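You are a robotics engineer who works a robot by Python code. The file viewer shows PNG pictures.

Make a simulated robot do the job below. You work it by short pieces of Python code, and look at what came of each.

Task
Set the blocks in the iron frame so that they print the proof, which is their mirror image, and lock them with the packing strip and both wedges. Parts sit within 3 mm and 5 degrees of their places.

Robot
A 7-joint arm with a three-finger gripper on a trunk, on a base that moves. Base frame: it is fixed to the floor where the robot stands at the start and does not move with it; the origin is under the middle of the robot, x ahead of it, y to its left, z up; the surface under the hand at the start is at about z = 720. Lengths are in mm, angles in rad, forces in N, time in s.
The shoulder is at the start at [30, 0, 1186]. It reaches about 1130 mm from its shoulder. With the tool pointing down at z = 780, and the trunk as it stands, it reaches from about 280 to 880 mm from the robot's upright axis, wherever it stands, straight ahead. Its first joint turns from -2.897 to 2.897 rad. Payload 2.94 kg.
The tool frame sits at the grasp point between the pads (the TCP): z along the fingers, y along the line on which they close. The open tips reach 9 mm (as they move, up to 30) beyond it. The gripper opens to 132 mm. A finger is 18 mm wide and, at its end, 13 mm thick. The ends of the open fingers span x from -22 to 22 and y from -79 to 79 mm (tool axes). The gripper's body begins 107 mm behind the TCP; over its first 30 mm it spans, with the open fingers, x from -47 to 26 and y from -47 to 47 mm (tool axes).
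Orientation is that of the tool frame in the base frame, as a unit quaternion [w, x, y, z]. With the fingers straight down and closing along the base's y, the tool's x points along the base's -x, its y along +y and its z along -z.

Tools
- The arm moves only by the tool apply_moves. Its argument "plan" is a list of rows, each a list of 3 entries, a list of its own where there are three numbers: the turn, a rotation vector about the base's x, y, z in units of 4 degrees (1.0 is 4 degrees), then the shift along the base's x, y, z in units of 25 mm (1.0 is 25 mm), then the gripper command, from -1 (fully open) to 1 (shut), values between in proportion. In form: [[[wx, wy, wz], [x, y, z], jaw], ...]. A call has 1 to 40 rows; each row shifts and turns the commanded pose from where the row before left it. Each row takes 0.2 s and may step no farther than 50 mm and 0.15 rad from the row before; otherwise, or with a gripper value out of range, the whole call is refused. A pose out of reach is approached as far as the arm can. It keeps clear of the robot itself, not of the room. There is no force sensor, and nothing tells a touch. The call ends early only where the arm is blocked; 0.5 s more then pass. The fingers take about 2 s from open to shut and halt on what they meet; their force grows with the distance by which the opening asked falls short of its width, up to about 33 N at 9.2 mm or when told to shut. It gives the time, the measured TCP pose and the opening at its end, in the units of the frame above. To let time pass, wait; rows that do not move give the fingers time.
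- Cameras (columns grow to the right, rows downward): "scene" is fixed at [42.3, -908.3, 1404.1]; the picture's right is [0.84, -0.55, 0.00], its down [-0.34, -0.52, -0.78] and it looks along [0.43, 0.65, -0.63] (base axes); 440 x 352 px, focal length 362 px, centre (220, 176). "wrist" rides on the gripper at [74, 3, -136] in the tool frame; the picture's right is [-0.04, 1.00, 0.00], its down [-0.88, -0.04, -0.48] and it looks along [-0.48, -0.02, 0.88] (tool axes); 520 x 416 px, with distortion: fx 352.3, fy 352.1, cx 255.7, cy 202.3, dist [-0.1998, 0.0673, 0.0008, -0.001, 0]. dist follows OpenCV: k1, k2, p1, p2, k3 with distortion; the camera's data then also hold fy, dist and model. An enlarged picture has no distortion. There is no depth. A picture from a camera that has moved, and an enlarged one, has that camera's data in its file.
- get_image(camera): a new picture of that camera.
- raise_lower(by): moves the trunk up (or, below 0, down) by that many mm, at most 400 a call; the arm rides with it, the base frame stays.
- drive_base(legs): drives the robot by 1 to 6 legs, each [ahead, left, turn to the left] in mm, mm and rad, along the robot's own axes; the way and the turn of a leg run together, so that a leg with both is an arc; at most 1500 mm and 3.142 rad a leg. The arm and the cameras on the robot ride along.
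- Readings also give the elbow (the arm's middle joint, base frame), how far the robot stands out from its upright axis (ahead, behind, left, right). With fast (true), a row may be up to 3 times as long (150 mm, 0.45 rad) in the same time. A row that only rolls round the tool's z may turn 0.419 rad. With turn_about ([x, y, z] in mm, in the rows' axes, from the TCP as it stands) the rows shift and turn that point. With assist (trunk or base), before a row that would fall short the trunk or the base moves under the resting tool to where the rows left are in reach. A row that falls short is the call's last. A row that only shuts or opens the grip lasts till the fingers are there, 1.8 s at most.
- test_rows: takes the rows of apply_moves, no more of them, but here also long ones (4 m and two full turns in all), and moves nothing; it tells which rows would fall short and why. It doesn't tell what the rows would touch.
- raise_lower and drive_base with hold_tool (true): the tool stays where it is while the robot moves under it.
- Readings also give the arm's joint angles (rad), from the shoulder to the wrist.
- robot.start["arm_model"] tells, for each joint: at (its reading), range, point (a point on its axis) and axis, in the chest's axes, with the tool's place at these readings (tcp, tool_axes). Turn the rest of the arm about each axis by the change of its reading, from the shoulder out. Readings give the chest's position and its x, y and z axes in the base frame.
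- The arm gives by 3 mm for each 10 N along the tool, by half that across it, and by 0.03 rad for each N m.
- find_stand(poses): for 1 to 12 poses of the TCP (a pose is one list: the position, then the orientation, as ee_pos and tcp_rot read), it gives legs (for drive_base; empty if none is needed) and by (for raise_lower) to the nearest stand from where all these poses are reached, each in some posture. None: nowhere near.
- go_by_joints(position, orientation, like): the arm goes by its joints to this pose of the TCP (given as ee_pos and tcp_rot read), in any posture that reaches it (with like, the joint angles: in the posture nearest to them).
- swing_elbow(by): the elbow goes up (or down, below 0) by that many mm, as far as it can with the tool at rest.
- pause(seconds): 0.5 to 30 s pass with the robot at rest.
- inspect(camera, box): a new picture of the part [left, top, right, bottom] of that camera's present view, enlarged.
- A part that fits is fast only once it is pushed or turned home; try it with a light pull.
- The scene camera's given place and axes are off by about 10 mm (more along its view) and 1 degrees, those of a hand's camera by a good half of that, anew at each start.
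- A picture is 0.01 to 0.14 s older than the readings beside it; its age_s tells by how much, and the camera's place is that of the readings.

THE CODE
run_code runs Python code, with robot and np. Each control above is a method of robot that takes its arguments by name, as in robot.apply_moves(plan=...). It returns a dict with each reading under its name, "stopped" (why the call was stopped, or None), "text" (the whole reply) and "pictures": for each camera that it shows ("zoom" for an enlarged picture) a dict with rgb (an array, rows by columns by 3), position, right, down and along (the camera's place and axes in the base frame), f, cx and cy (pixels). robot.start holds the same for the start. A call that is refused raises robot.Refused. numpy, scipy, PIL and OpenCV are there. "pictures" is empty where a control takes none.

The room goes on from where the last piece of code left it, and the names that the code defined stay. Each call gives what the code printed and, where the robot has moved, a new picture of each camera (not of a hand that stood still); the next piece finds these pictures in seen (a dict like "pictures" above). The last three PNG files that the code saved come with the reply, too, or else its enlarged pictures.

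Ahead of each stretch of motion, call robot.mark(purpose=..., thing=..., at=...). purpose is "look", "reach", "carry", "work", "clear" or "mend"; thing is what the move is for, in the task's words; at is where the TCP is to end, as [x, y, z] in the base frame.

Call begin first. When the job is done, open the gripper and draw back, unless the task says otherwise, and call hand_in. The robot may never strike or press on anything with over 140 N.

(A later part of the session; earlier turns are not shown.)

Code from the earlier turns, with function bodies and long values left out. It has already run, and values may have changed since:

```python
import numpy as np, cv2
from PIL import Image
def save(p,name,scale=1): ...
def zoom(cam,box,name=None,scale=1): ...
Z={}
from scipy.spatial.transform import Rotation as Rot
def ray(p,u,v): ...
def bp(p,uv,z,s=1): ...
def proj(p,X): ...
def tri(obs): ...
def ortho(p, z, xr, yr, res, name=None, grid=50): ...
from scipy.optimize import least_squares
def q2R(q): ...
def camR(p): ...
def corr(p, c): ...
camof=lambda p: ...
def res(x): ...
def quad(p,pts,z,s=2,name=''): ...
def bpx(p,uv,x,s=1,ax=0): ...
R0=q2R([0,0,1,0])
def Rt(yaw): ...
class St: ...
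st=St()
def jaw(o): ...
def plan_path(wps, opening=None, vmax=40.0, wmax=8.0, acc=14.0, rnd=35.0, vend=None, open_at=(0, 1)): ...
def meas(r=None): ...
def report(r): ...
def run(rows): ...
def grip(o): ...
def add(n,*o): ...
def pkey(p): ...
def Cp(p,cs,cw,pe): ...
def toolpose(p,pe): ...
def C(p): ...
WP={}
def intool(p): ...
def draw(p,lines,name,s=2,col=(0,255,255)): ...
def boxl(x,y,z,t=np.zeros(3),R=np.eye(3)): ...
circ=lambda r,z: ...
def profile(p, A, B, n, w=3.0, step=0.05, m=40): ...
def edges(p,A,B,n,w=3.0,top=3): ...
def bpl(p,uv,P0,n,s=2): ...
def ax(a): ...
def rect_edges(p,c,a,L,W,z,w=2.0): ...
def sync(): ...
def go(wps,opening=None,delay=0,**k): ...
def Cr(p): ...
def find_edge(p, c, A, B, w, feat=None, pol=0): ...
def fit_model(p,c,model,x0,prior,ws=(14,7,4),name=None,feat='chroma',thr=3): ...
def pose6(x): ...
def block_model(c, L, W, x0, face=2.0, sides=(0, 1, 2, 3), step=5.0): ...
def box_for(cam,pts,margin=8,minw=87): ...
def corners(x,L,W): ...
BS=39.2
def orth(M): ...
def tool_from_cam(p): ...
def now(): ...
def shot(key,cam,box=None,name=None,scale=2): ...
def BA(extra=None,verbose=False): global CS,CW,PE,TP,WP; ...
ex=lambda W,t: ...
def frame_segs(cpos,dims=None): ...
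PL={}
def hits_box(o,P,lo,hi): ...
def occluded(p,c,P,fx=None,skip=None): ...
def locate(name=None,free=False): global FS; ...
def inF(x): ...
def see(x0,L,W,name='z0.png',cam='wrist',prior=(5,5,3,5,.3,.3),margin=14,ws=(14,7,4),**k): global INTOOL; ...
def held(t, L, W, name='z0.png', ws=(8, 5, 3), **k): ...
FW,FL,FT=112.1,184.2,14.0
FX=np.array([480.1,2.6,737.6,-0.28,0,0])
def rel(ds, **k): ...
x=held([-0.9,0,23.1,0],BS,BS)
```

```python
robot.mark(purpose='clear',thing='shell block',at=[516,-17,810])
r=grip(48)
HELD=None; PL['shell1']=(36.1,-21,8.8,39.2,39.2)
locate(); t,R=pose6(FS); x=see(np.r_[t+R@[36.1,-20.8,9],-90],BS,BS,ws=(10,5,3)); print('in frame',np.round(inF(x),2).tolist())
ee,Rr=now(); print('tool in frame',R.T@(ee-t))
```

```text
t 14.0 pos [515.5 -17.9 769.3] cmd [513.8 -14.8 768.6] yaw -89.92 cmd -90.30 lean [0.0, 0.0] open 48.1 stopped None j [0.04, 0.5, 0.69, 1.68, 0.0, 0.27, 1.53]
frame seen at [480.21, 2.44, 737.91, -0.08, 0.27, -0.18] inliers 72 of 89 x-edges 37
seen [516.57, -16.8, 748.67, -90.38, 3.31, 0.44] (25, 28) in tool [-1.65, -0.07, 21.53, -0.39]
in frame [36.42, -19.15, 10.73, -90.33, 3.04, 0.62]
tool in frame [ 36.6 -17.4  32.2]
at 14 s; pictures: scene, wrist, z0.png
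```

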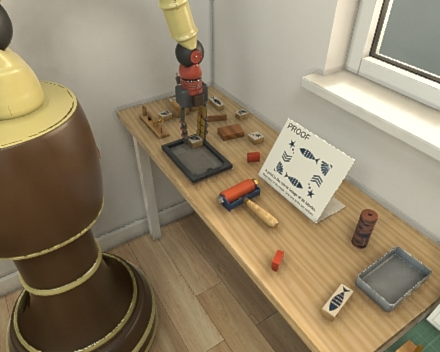

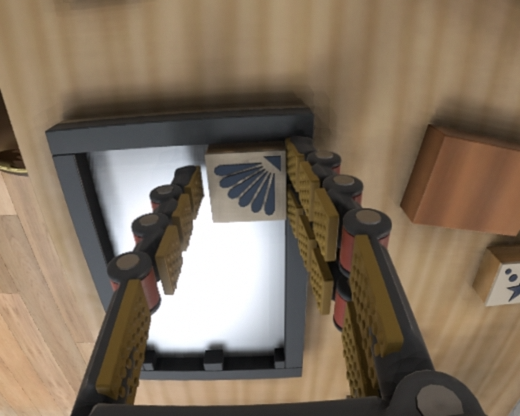

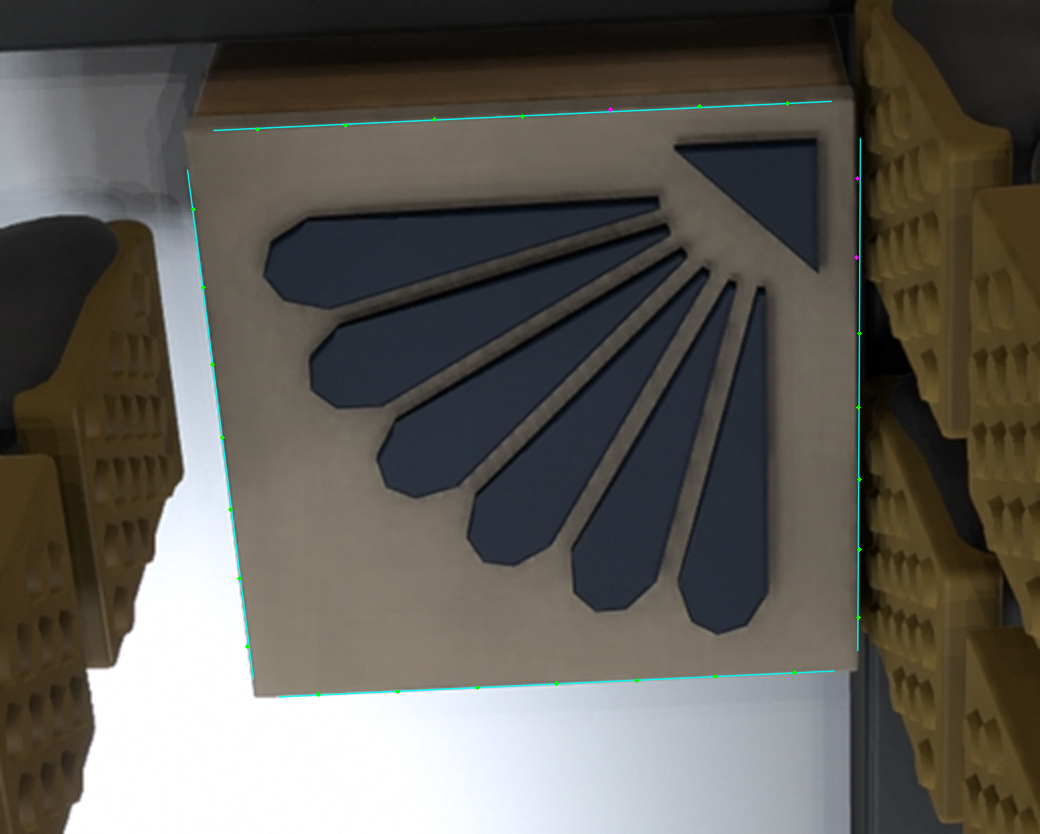

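```python
p=shot('s5a','scene',[165,105,238,163]); t,R=pose6(FX)
L=boxl((-FW/2,FW/2),(-FL,0),(0,-12.8),t,R)
save(p,'z0.png',2)
p=Z['s4a']; tt,Rr=p['ee'],p['R']
draw(p,L+boxl((4.2,21.7),(19.7,23),(10,30),tt,Rr)+boxl((-4.2,-21.7),(19.7,23),(10,30),tt,Rr),'z1.png',3)
shot('w5a','wrist',[260,115,380,211],'z2.png')
```

```text
at 14 s; pictures: z0.png, z1.png, z2.png
```

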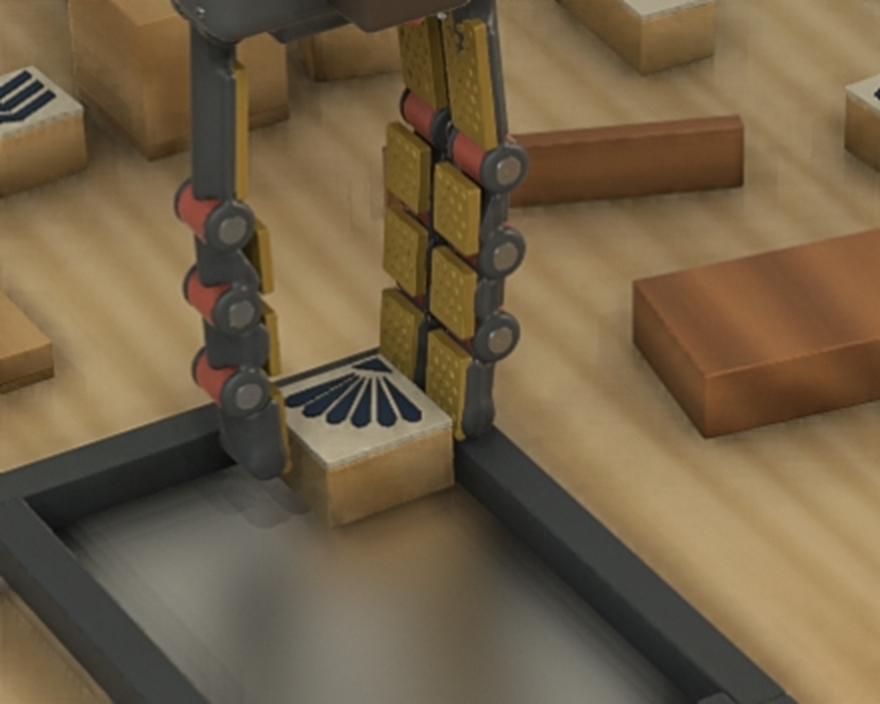

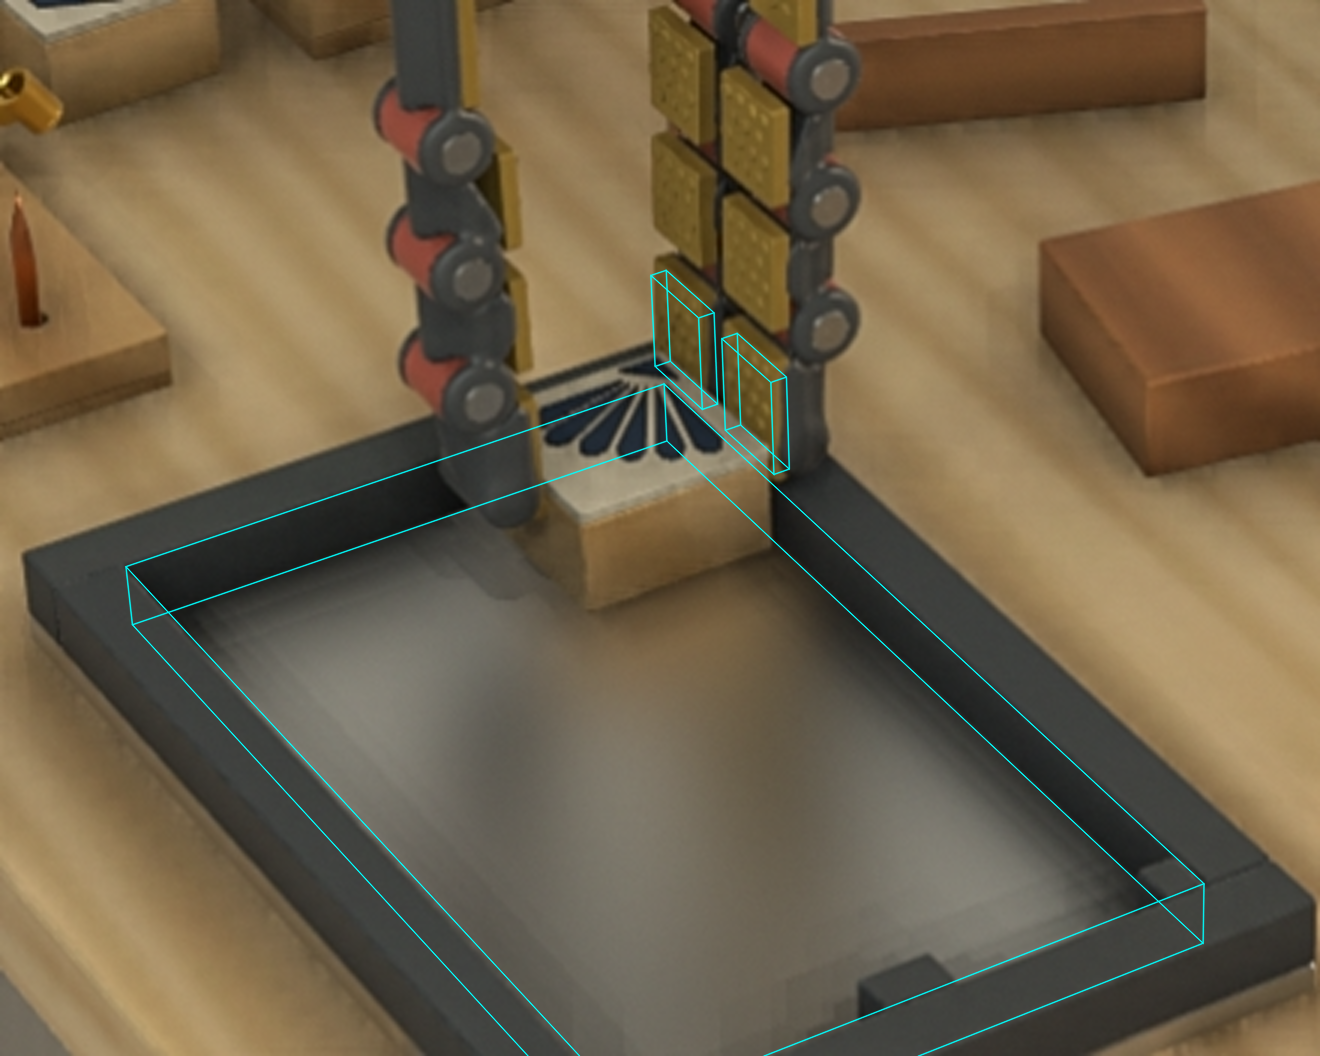

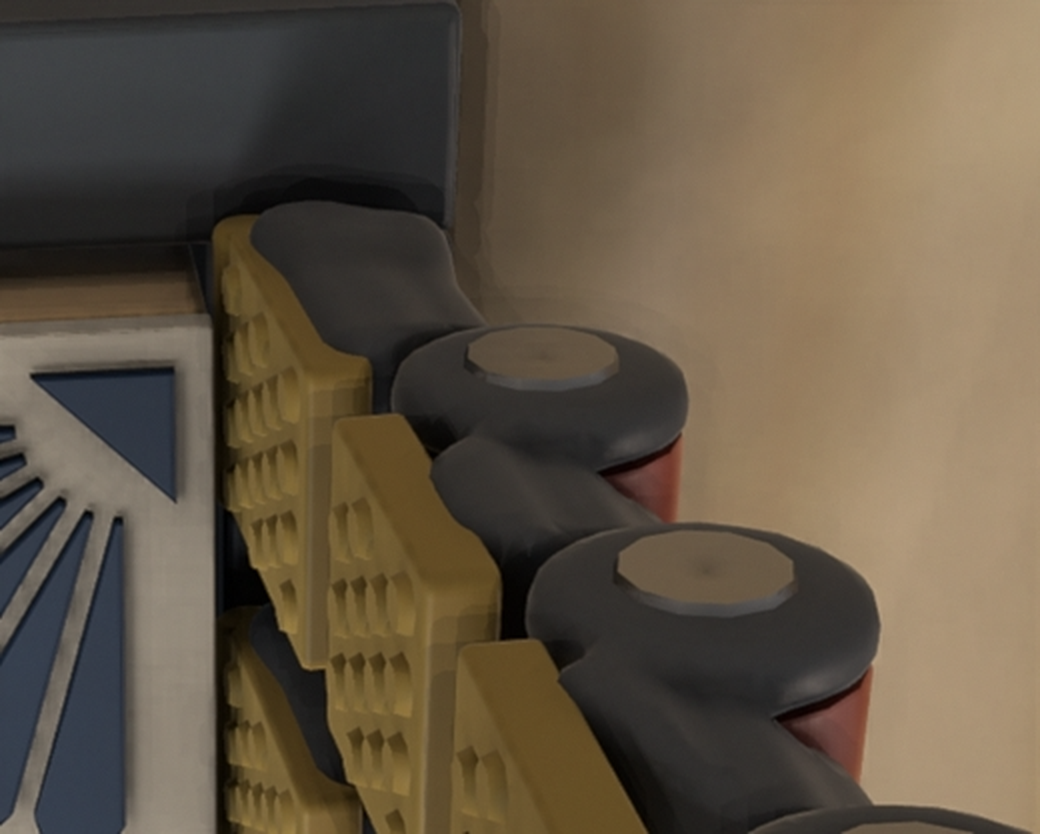

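```python
t,R=pose6(FS)
x=see(np.r_[t+R@[36.1,-21,9.5],-90],BS,BS,ws=(6,3,2),prior=(3,3,3,2,.1,.1)); print('in frame',np.round(inF(x),2).tolist())
# scene view: heights of the block's near vertical edge and of the wall beside it
for k,pts in [('s4a',[(387,346),(392,405),(514,302),(514,364)]),('s5a',[(327,464),(332,526),(454,419),(454,484)])]:
    X=bpl(C(Z[k]),pts,pose6(FX)[0]+pose6(FX)[1]@[0,-41,0],pose6(FX)[1][:,1]); print(k,(X-FX[:3])@pose6(FX)[1])
```

```text
seen [516.54, -18.91, 748.67, -90.17, 0.02, -0.0] (14, 28) in tool [-3.75, -0.1, 21.52, -0.18]
in frame [36.39, -21.25, 10.74, -90.09, -0.25, 0.18]
s4a [[ 15.5 -41.    7.6]
 [ 16.  -41.  -12. ]
 [ 55.5 -41.    7.6]
 [ 54.8 -41.  -12.7]]
s5a [[ 15.6 -41.    8.4]
 [ 16.1 -41.  -12.2]
 [ 55.6 -41.    8.7]
 [ 54.8 -41.  -12.6]]
at 14 s; pictures: z0.png
```

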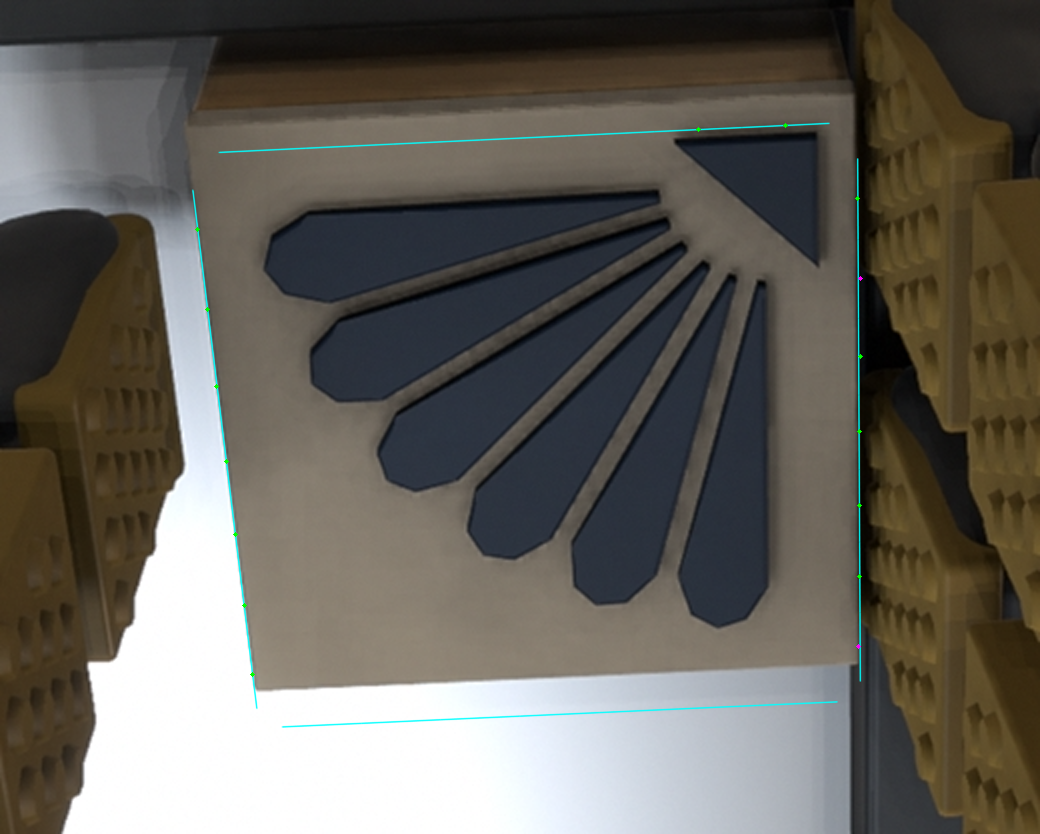

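```python
PL['shell1']=(36.3,-21.2,8.6,39.5,39.5); ZB=740.8; TIP=32.0; BS=39.4
Hc=np.array([WP[n] for n in ['c1','c2','c3','c4']]); print(Hc)
cc=Hc.mean(0)
robot.mark(purpose='reach',thing='chevron block',at=[float(cc[0]),float(cc[1]-7),766.5])
r=go([(st.pos[0],st.pos[1],812,-90),(640,10,825,0),(cc[0]-6,cc[1]-7,812,91.6),(cc[0],cc[1]-7,783,91.6)],opening=50,delay=2,rnd=[25,60,22])
x=see([cc[0],cc[1],ZB,1.6],39.4,32,prior=(5,5,1,5,.2,.2))
```

```text
[[736.2  61.5 740.8]
 [776.   63.5 740.8]
 [776.9  31.7 740.8]
 [737.   29.8 740.8]]
t 19.9 pos [757.3  39.6 783.1] cmd [756.5  39.6 783. ] yaw 91.46 cmd 91.60 lean [-0.08, -0.24] open 50.1 stopped None j [-0.05, 0.95, 0.38, 1.05, -0.0, 0.75, -1.54]
seen [757.93, 47.05, 741.7, 2.08, -2.44, -0.08] (24, 24) in tool [-8.83, -0.12, 41.93, 0.43]
at 20 s; pictures: scene, wrist, z0.png
```

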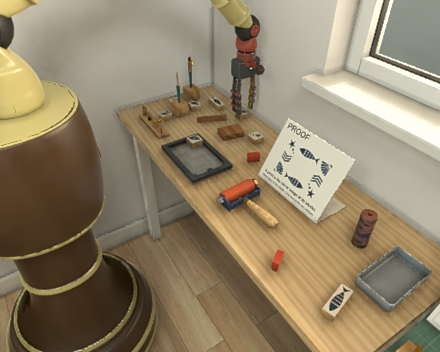

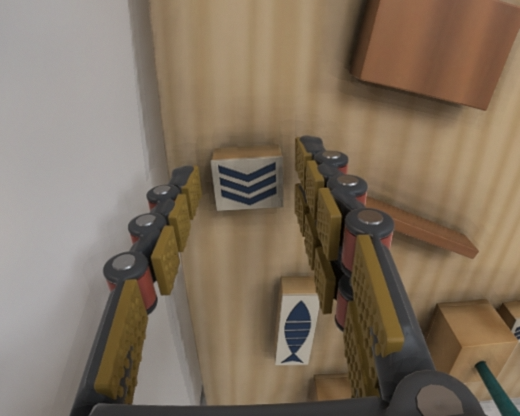

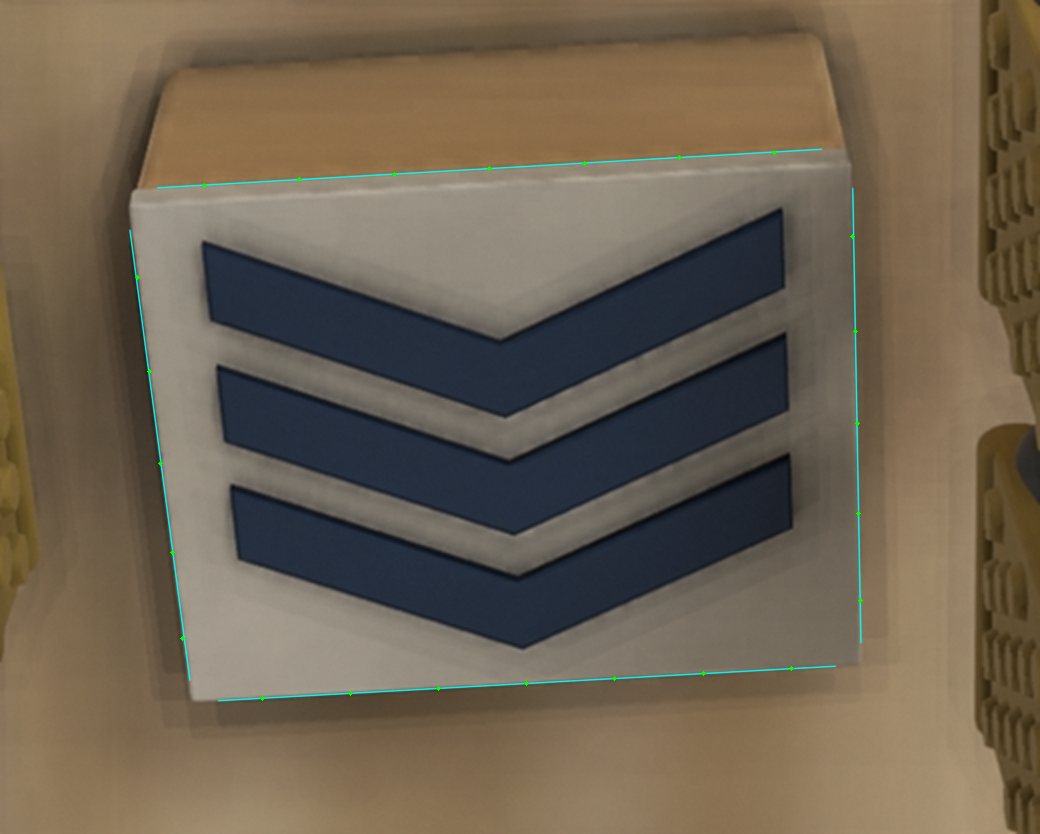

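```python
def rob(r,f=1.5): r=np.array(r); return np.sign(r)*f*np.sqrt(np.log1p((r/f)**2))
def fit_model(p,c,model,x0,prior,ws=(14,7,4),name=None,feat='chroma',thr=3):
    x=np.array(x0,float); x0=x.copy(); prior=np.array(prior,float)
    for w in ws:
        S=model(x); E=[find_edge(p,c,A,B,w,feat) for A,B in S]; use=[i for i,e in enumerate(E) if e is not None and e[1]>thr]
        def raw(x):
            S=model(x); r=[]
            for i in use:
                a,b=proj(c,S[i]); t=(b-a)/np.linalg.norm(b-a); r.append(((E[i][0]-a)@np.array([-t[1],t[0]])))
            return np.array(r)
        for f in ((8,3) if w==ws[0] else (2,)):
            x=least_squares(lambda x:np.r_[rob(raw(x)/0.4,f),(x-x0)/prior],x).x
    r=raw(x)
    if name:
        im=cv2.resize(np.ascontiguousarray(p['rgb'].astype(np.uint8)),None,fx=2,fy=2,interpolation=cv2.INTER_CUBIC)
        for A,B in model(x):
            uv=proj(c,[A,B])*2-.5; cv2.polylines(im,[np.round(uv*16).astype(np.int32)],False,(0,255,255),1,cv2.LINE_AA,4)
        for i,rr in zip(use,r): cv2.circle(im,tuple(np.round(E[i][0]*2-.5).astype(int).tolist()),2,(0,255,0) if abs(rr)<0.8 else (255,0,255),-1)
        Image.fromarray(im).resize((780,626) if im.shape[1]>900 else (660,528),Image.LANCZOS).save(name)
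    return x,(int((np.abs(r)<0.8).sum()),len(model(x)))
x=see([757.9,47,741.5,2.0],39.4,31.4,None,prior=(5,5,2,5,.1,.1)); xc=x; tc=INTOOL.copy()
xf=see([722,171,741,86.5],79.4,27.4,'z0.png',prior=(5,5,1,5,.1,.1),ws=(16,8,4))
shot('w6a','wrist',[350,170,500,290],'z1.png')
shot('w6b','wrist',[340,0,520,144],'z2.png')
```

```text
seen [757.94, 46.93, 741.82, 2.1, 0.05, 0.01] (24, 24) in tool [-8.7, -0.13, 41.82, 0.45]
seen [724.97, 174.16, 740.63, 87.09, 0.04, -0.01] (37, 38) in tool [-136.83, 29.16, 42.65, -4.56]
at 20 s; pictures: z0.png, z1.png, z2.png
```

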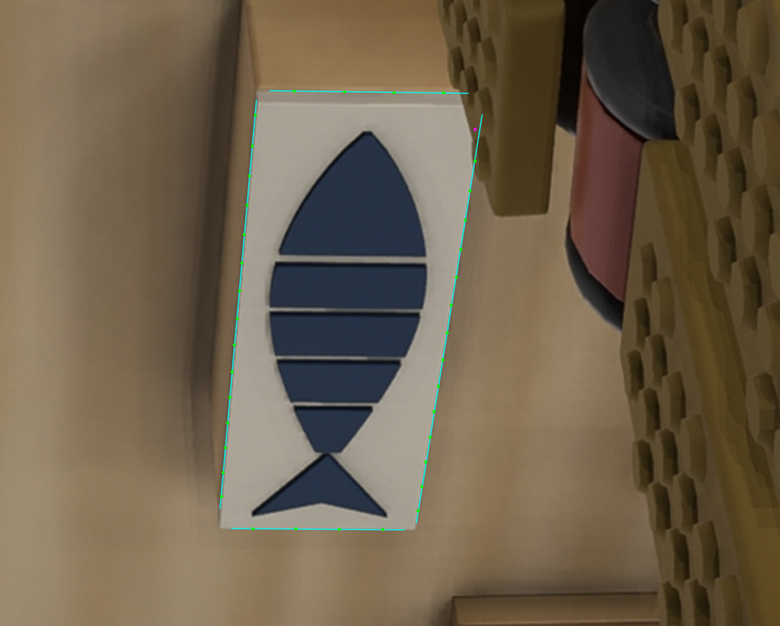

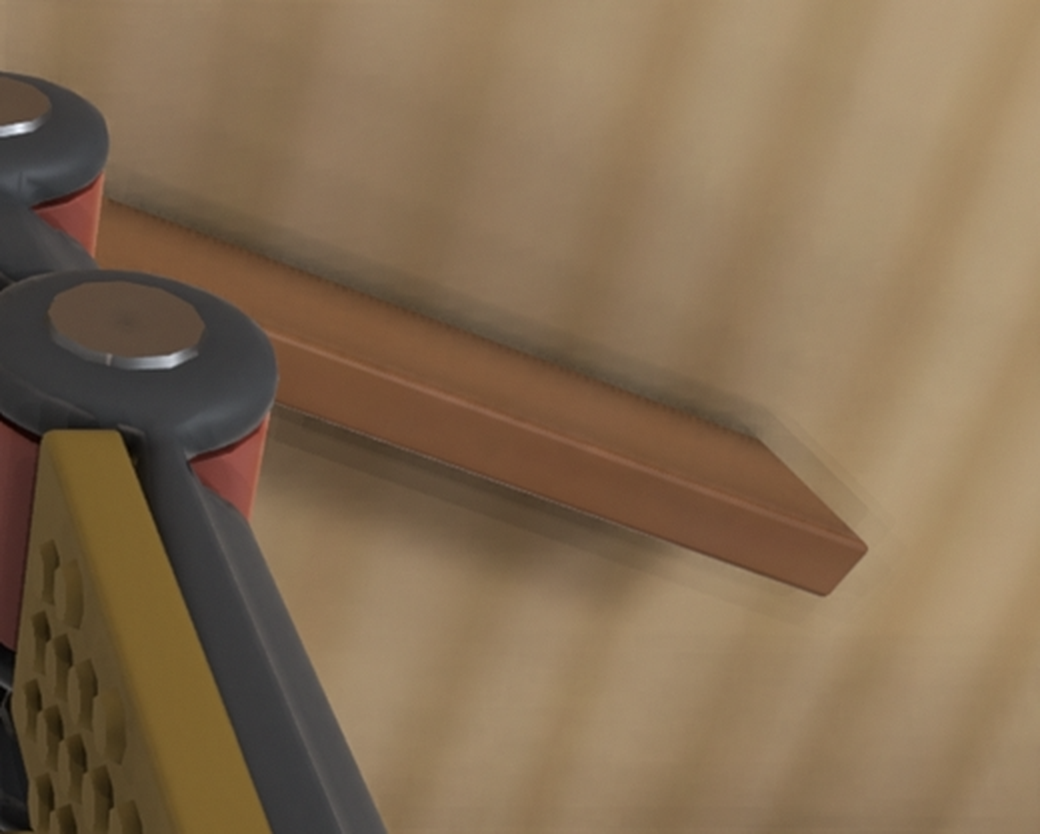

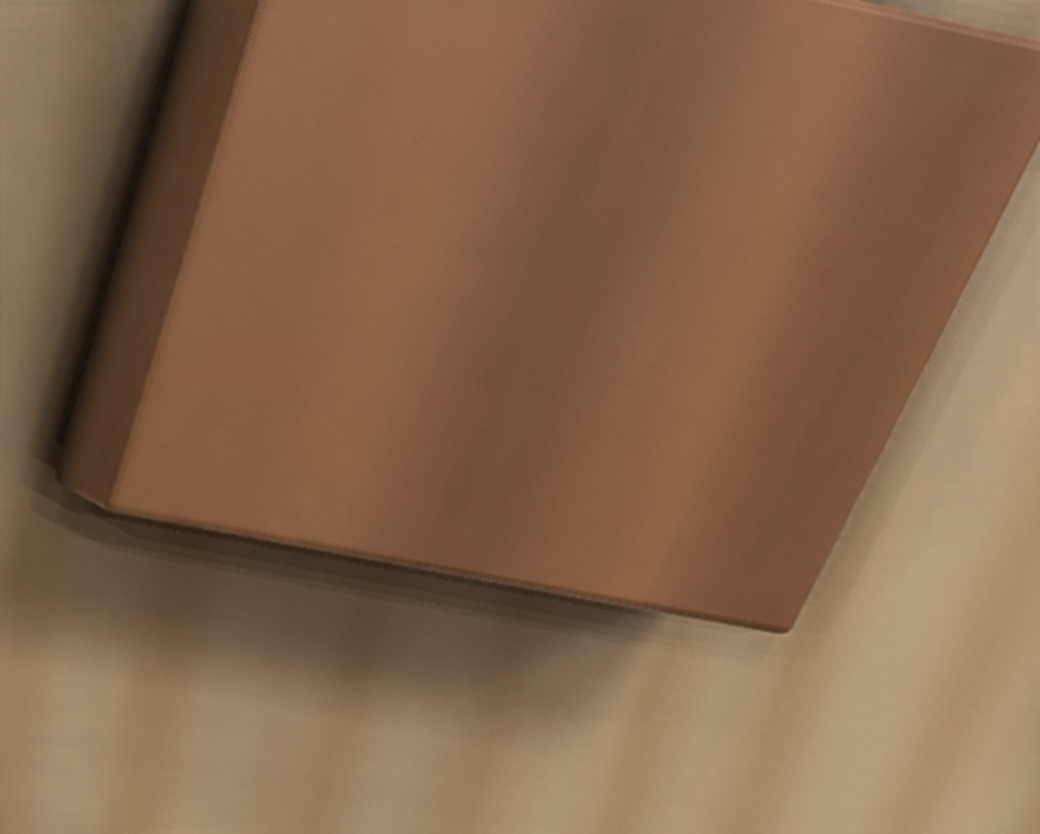

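```python
X=bp(Cr(Z['w6a']),[(868,548),(825,597),(275,334),(275,405)],740.8,2); print(X,np.linalg.norm(X[0]-X[1])); d=X[1]-X[3]; d/=np.linalg.norm(d); print('strip width',np.abs(np.cross(d,X[0]-X[1])[2]),np.abs(np.cross(d,X[2]-X[3])[2]),np.degrees(np.arctan2(d[1],d[0])))
def toolmove(dt,dyaw=0,**k):
    # shift in the tool's x,y (and down by z)
    d=Rt(st.yaw)@np.array(dt,float); return go([np.r_[st.pos+d,st.yaw+dyaw]],**k)
r=toolmove((-2.0,-0.1,16.9),0.45,vmax=12,acc=5)
r=grip(35.0)
x=held([-7,0,25,0],31.4,39.4)
```

```text
[[597.4 102.3 740.8]
 [600.1 109.  740.8]
 [667.9  72.7 740.8]
 [666.4  81.5 740.8]] 7.239089917918913
strip width 7.238923532025966 7.5256251364903255 157.4760862056311
t 21.1 pos [758.5  40.5 766.1] cmd [756.5  41.6 766.1] yaw 92.11 cmd 92.05 lean [-0.08, -0.24] open 50.1 stopped None j [-0.06, 0.98, 0.38, 1.03, -0.0, 0.74, -1.55]
t 21.9 pos [758.4  40.3 766.2] cmd [756.5  41.6 766.1] yaw 92.11 cmd 92.05 lean [0.0, -0.16] open 39.9 stopped None j [-0.05, 0.98, 0.39, 1.03, -0.0, 0.74, -1.55]
seen [758.77, 47.4, 740.87, 91.79, 0.15, -0.21] (24, 24) in tool [-8.3, -0.06, 25.43, -0.26]
at 22 s; pictures: scene, wrist, z0.png
```

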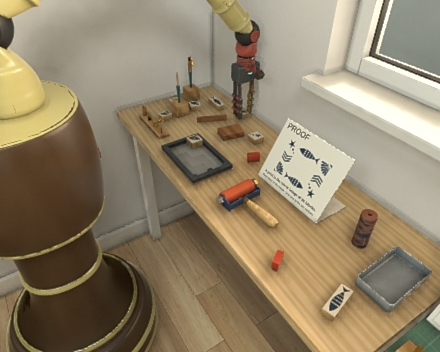

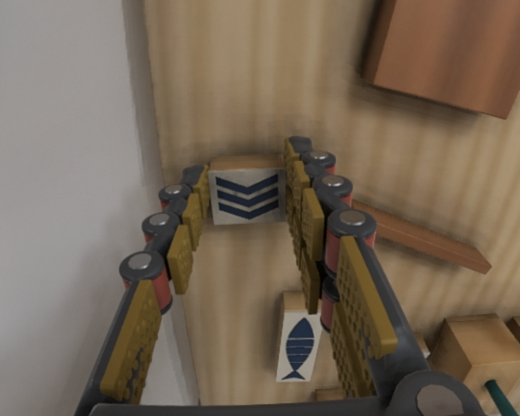

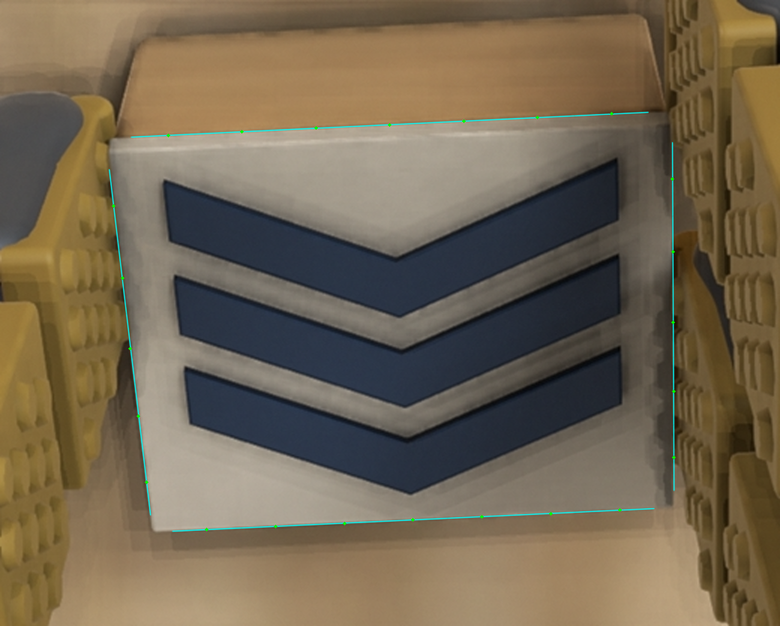

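```python
def tcp_for(fxyz,yaw,intool):
    # TCP that puts the held top centre at frame coordinates fxyz; yaw of the tool in the frame
    t,R=pose6(FX); y=yaw+FX[3]-intool[3]
    return np.r_[t+R@np.array(fxyz,float)-Rt(y)@np.array(intool[:3]),y]
def avgpose():
    ee,R=now(); p,y,_=meas(); return (ee+p)/2
def above(w,z): return np.r_[w[:2],z,w[3]]
IT=INTOOL.copy(); HELD=((-25,-21,24),(9,21,48))
T=tcp_for((-3.2,-23.7,12.6),0,IT); print(T)
robot.mark(purpose='carry',thing='chevron block',at=[float(a) for a in tcp_for((0.9,-20,8.6),0,IT)[:3]])
r=go([np.r_[st.pos[:2]-[4,0],815,st.yaw],above(T,820),T],rnd=[25,25],vend=7)
def check(L,W,name='z0.png',**k):
    locate(); x=held(IT,L,W,name,**k); f=inF(x); t,R=pose6(FS); print('in frame',np.round(f,2).tolist(),'tool',R.T@(now()[0]-t)); return f
f=check(31.4,39.4)
```

```text
[468.5 -21.  775.6  -0. ]
t 26.0 pos [469.2 -22.6 776.7] cmd [468.5 -21.  775.6] yaw 0.23 cmd -0.02 lean [-0.11, 0.11] open 39.9 stopped None j [0.05, 0.42, 0.76, 1.76, 0.01, 0.2, -0.06]
frame seen at [478.46, 2.37, 740.1, -0.1, 0.47, 0.06] inliers 52 of 55 x-edges 39
seen [478.76, -21.18, 752.35, 0.02, 0.1, -0.06] (20, 24) in tool [-8.37, -0.13, 25.61, -0.12]
in frame [0.32, -23.45, 12.44, 0.12, -0.37, -0.12] tool [ -8.  -23.2  38.1]
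at 26 s; pictures: scene, wrist, z0.png
```

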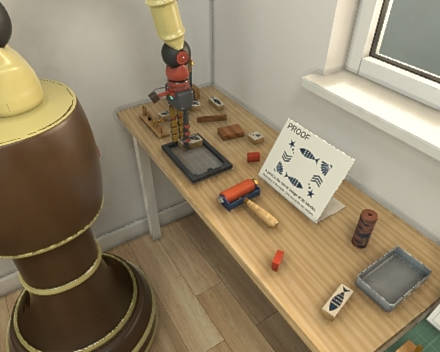

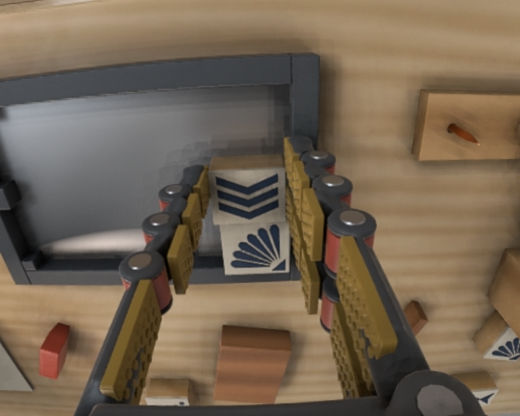

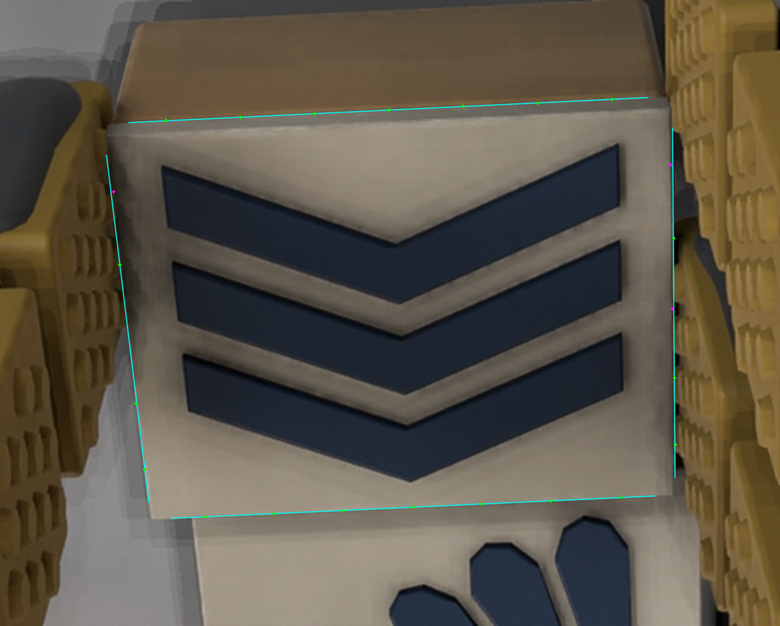

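```python
locate('z0.png',True)
p=shot('s7a','scene',[160,115,233,173],'z1.png')
shot('w7a','wrist',[190,190,330,302],'z2.png')
```

```text
frame seen at [478.47, 3.27, 741.06, -0.11, 0.45, -0.0, 112.39, 185.0, 12.92] inliers 52 of 55 x-edges 39
at 26 s; pictures: z0.png, z1.png, z2.png
```

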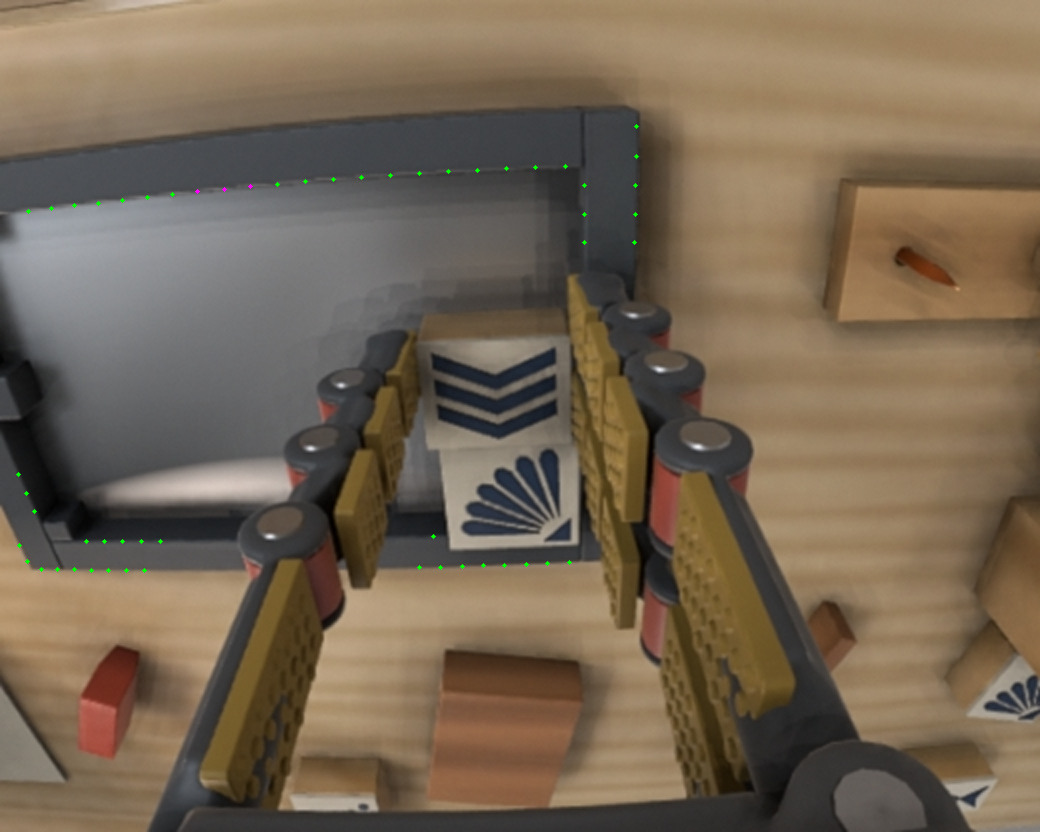

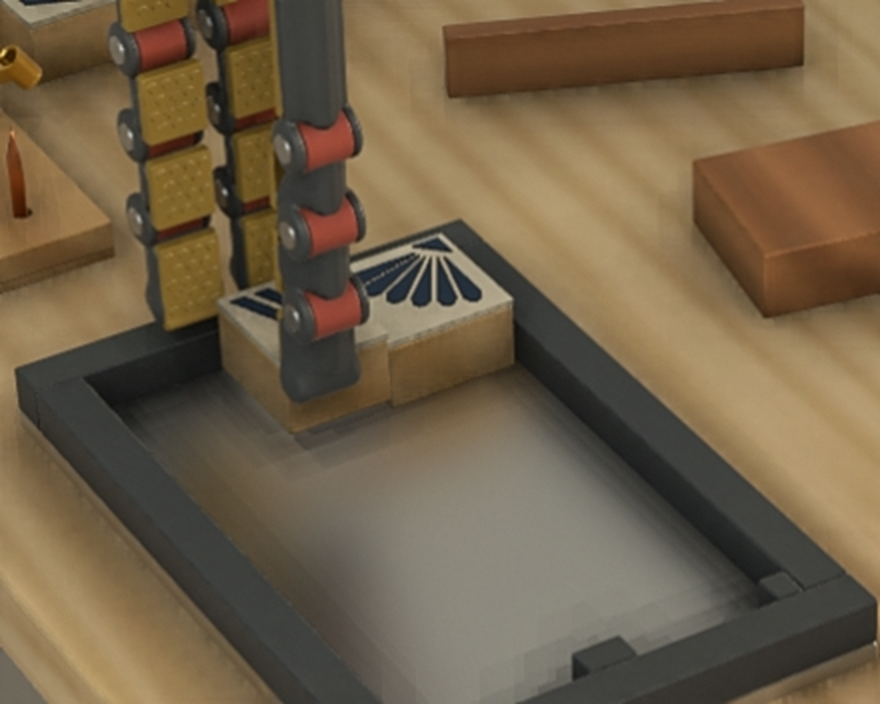

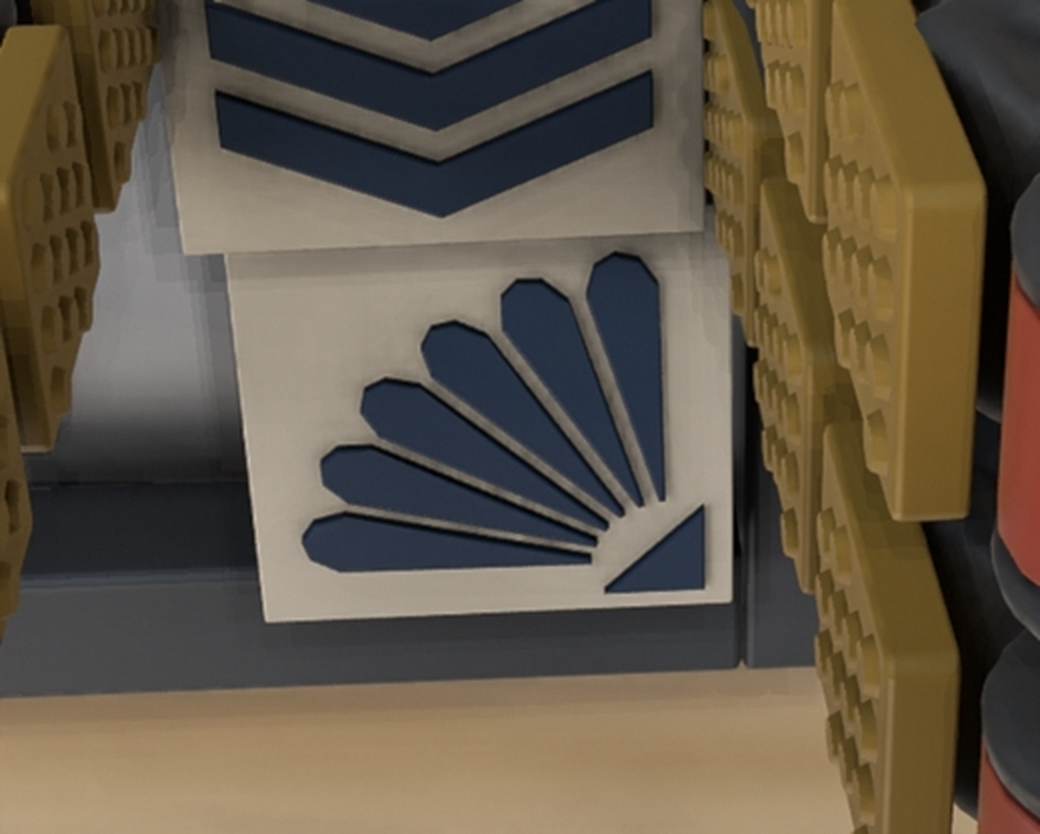

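```python
def blocksegs(L,W,cl,face=2.0,step=6.0,H=None):
    # cl: camera position in the block's axes (origin: top centre); returns segments and outward normals
    S=[]
    for n,h,l in [((1,0),L,W),((0,1),W,L),((-1,0),L,W),((0,-1),W,L)]:
        n=np.array([n[0],n[1],0.]); t=np.array([-n[1],n[0],0]); vis=(cl-n*h/2)@n>0
        m=max(1,int((l-3)/step)); e=np.linspace(-l/2+1.5,l/2-1.5,m+1)
        for a,b in zip(e[:-1],e[1:]): S.append((n*h/2+t*a-[0,0,face*vis],n*h/2+t*b-[0,0,face*vis],n,vis))
    return S
def Rz(a): a=np.radians(a); c,s=np.cos(a),np.sin(a); return np.array([[c,-s,0],[s,c,0],[0,0,1.]])
def rv(v): return Rot.from_rotvec(np.radians(v)).as_matrix()
def camF(p):
    c=Cr(p); t,R=pose6(FX); c['position']=R.T@(c['position']-t)
    for a in ('right','down','along'): c[a]=R.T@c[a]
    return c
def moved(c,piv,e):
    c=dict(c); D=rv(e[3:6]); c['position']=piv+e[:3]+D@(c['position']-piv)
    for a in ('right','down','along'): c[a]=D@c[a]
    return c
PB={'shell1':dict(x=np.array([36.3,-21.2,0.]),L=39.4,W=39.4,z=8.6,face=2.0)}
SE=np.zeros(6); HB=None
def joint(name='z0.png',sname=None,ws=(9,5,3),sd_pb=0.8,scene=True,vbox=None):
    global SE,TOOLF,HELDF,CAMERR
    full=shot('full','wrist'); t,R=pose6(FX); eeF=R.T@(full['ee']-t); RF=R.T@full['R']; names=list(PB)
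    rd=R.T@(np.array(st.last['ee_pos'])-t)-eeF
    x0=np.r_[rd/2,0,0,0,SE,(np.r_[HB['t'],0,0] if HB else np.zeros(6)),np.concatenate([np.r_[PB[n]['x'],PB[n]['z']] for n in names])]
    pr=np.r_[.6,.6,.6,.25,.25,.25, 1,1,1,.1,.1,.1, .8,.5,.6,.7,.7,.7, np.concatenate([[sd_pb,sd_pb,.8,PB[n].get('sdz',.15)] for n in names])]
    def tool(x): return eeF+x[:3],rv(x[3:6])@RF
    def body(x,b):
        if b=='F': return np.zeros(3),np.eye(3)
        if b=='H':
            e,Rr=tool(x); return e+Rr@x[12:15],Rr@R0.T@Rz(x[15])@rv([x[16],x[17],0])
        i=18+4*names.index(b); return np.array([x[i],x[i+1],x[i+3]]),Rz(x[i+2])
    def cam(x,c,k): return moved(c,eeF,x[:6]) if k=='wrist' else moved(c,np.array([0,-92,0.]),x[6:12])
    dims={n:(PB[n]['L'],PB[n]['W'],PB[n]['face'],PB[n].get('H',21.4)) for n in names}
    if HB: dims['H']=(HB['L'],HB['W'],HB['face'],HB.get('H',21.4))
    h=st.last['opening']/2
    FB=[((-24,h-.5,-55),(24,h+21,33)),((-11,-h-21,-55),(11,-h+.5,33)),((-24,h-1,-110),(24,max(h+21,50),-50)),((-11,-max(h+21,50),-110),(11,-h+1,-50)),((-47,-47,-170),(20,47,-105))]
    def hidden(o,P,b,k):
        e,Rr=tool(x0); 
        if not(b=='H' and k=='wrist') and any(hits_box(Rr.T@(o-e),Rr.T@(P-e),lo,hi) for lo,hi in FB+([((55,-22,-170),(105,28,-128))] if k=='scene' else [])): return True
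        for n,(L,W,fc,H) in dims.items():
            if n==b: continue
            tb,Rb=body(x0,n); m=0.6 if b=='F' else -0.3
            if hits_box(Rb.T@(o-tb),Rb.T@(P-tb),(-L/2-m,-W/2-m,-H),(L/2+m,W/2+m,m)): return True
        return False
    items=[]; views={}
    for k in (['wrist','scene'] if scene else ['wrist']):
        fp=full if k=='wrist' else shot('fulls','scene'); c0=cam(x0,camF(fp),k); o=c0['position']; S=[('F',)+s for s in frame_segs(o)]
        for n,(L,W,fc,H) in dims.items():
            tb,Rb=body(x0,n); S+=[(n,)+s for s in blocksegs(L,W,Rb.T@(o-tb),fc)]
        tiles={}
        for s in S:
            tb,Rb=body(x0,s[0]); A,B=tb+Rb@s[1],tb+Rb@s[2]; M=(A+B)/2; n=Rb@s[3]
            if any(hidden(o,P,s[0],k) for P in (A,B,M)): continue
            if s[0]!='F':  # edges that abut another top face of the same height are unreliable
                if any(m!=s[0] and abs(body(x0,m)[0][2]-tb[2])<2.5 and np.all(np.abs((body(x0,m)[1].T@(M+n*1.5-body(x0,m)[0]))[:2])<np.array(dims[m][:2])/2) for m in dims): continue
            d=M-o; zz=d@c0['along']; u=proj(c0,M)[0]
            if zz<30 or np.linalg.norm(np.cross(d,c0['along']))>1.1*zz or not(8<u[0]<512 and 8<u[1]<398): continue
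            tiles.setdefault((int(u[0]//130),int(u[1]//104)) if k=='wrist' else (int((u[0]-160)//40),),[]).append(s)
        for key,ss in tiles.items():
            if k=='wrist': c=np.clip([key[0]*130+65,key[1]*104+52],[85,68],[435,348]); p=shot('t',k,[c[0]-85,c[1]-68,c[0]+85,c[1]+68])
            else: cx=180+40*key[0]; p=shot('t',k,[cx-37,128,cx+37,187])
            items.append((k,p,camF(p),ss))
    x=x0.copy()
    for w in ws:
        G=[]
        for k,p,c,ss in items:
            cc=cam(x,c,k); E=[]
            for s in ss:
                tb,Rb=body(x,s[0]); e=find_edge(p,cc,tb+Rb@s[1],tb+Rb@s[2],w if k=='wrist' else max(2,w/2.5),'chroma' if s[0]!='F' else None)
                if e is not None and e[1]>2.5: E.append((s,e[0],(1.0 if s[4] else 0.5) if s[0]=='F' else 0.5))
            for b in {e[0][0] for e in E}:
                Eb=[e for e in E if e[0][0]==b]; G.append((k,c,b,np.array([e[0][1] for e in Eb]),np.array([e[0][2] for e in Eb]),np.array([e[1] for e in Eb]),np.array([e[2] for e in Eb])*(1 if k=='wrist' else .7)))
        def raw(x):
            r=[]; B={b:body(x,b) for b in ['F']+list(dims)}; cs={}
            for k,c,b,A_,B_,e,sd in G:
                cc=cs.setdefault(id(c),None) or cam(x,c,k); cs[id(c)]=cc; tb,Rb=B[b]; a=proj(cc,A_@Rb.T+tb); d=proj(cc,B_@Rb.T+tb)-a; d/=np.linalg.norm(d,axis=1)[:,None]
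                r.append(((e-a)[:,1]*d[:,0]-(e-a)[:,0]*d[:,1])/sd)
            return r
        for f in ((6,2) if w==ws[0] else (1.5,)):
            s=least_squares(lambda x:np.r_[rob(np.concatenate(raw(x)),f)*0.7,(x-x0)/pr],x,max_nfev=12); x=s.x
    r=raw(x); sd=np.sqrt(np.diag(np.linalg.inv(s.jac.T@s.jac))); cnt={}
    for g,q in zip(G,r): a=cnt.setdefault(g[0][0]+':'+g[2],[0,0]); a[0]+=int((np.abs(q)<2).sum()); a[1]+=len(q)
    print('inliers',cnt); print('cam err',np.round(x[:6],2).tolist(),'scene',np.round(x[6:12],2).tolist()); CAMERR=x[:6].copy()
    if scene: SE=x[6:12].copy()
    e,Rr=tool(x); E=Rr@R0.T; TOOLF=np.r_[e,np.degrees(np.arctan2(E[1,0],E[0,0]))]
    print('tool',np.round(TOOLF,2).tolist(),'lean',np.round(np.degrees(Rr[:2,2]),2).tolist(),'cmd',np.round(R.T@(st.pos-t),2).tolist())
    for i,n in enumerate(names):
        j=18+4*i; PB[n]['x']=x[j:j+3].copy(); print('  ',n,np.round(x[j:j+4],2).tolist(),'sd',np.round(sd[j:j+2],2).tolist())
    if HB:
        tb,Rb=body(x,'H'); HELDF=np.r_[tb,np.degrees(np.arctan2(Rb[1,0],Rb[0,0]))]; HB['t']=x[12:16].copy()
        print('HELD',np.round(HELDF,2).tolist(),'tilt',np.round(np.degrees(Rb[:2,2]),2).tolist(),'in tool',np.round(x[12:16],2).tolist())
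    ims=[]
    for k in (['wrist','scene'] if scene else ['wrist']):
        p=shot('v'+k,k,(vbox or [110,70,400,302]) if k=='wrist' else [160,118,240,182]); cc=cam(x,camF(p),k); sc=2
        im=cv2.resize(np.ascontiguousarray(p['rgb'].astype(np.uint8)),None,fx=sc,fy=sc,interpolation=cv2.INTER_CUBIC)
        for g,q in zip(G,r):
            if g[0]!=k: continue
            tb,Rb=body(x,g[2]); uv=proj(cc,(g[3]+g[4])/2@Rb.T+tb)*sc-.5
            for u,qq in zip(uv,q): cv2.circle(im,tuple(np.round(u*16).astype(int).tolist()),24,(0,255,0) if abs(qq)<2 else (255,0,255),-1,cv2.LINE_AA,4)
        ims.append(im)
    if name: Image.fromarray(ims[0]).save(name)
    if sname and scene: Image.fromarray(ims[1]).save(sname)
    return x
import time; t0=time.time()
HB=dict(t=np.array([-8.3,-0.1,25.5,-0.15]),L=31.4,W=39.4,face=2.0)
x=joint('z0.png','z1.png'); print(time.time()-t0)
```

```text
inliers {'w:F': [49, 49], 'w:H': [20, 20], 'w:shell1': [12, 14], 's:H': [4, 5], 's:F': [81, 95], 's:shell1': [10, 15]}
cam err [-1.96, -0.78, 0.99, -0.21, -0.35, 0.02] scene [0.85, 1.24, -0.91, -0.14, 0.07, 0.05]
tool [-11.49, -24.53, 41.37, 0.43] lean [0.2, -0.15] cmd [-11.5, -23.68, 38.03]
   shell1 [35.24, -22.43, 0.22, 8.74] sd [0.14, 0.12]
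HELD [-3.09, -24.65, 15.94, 0.27] tilt [-0.28, 0.16] in tool [-8.3, -0.11, 25.46, -0.16]
25.57356286048889
at 26 s; pictures: z0.png, z1.png
```

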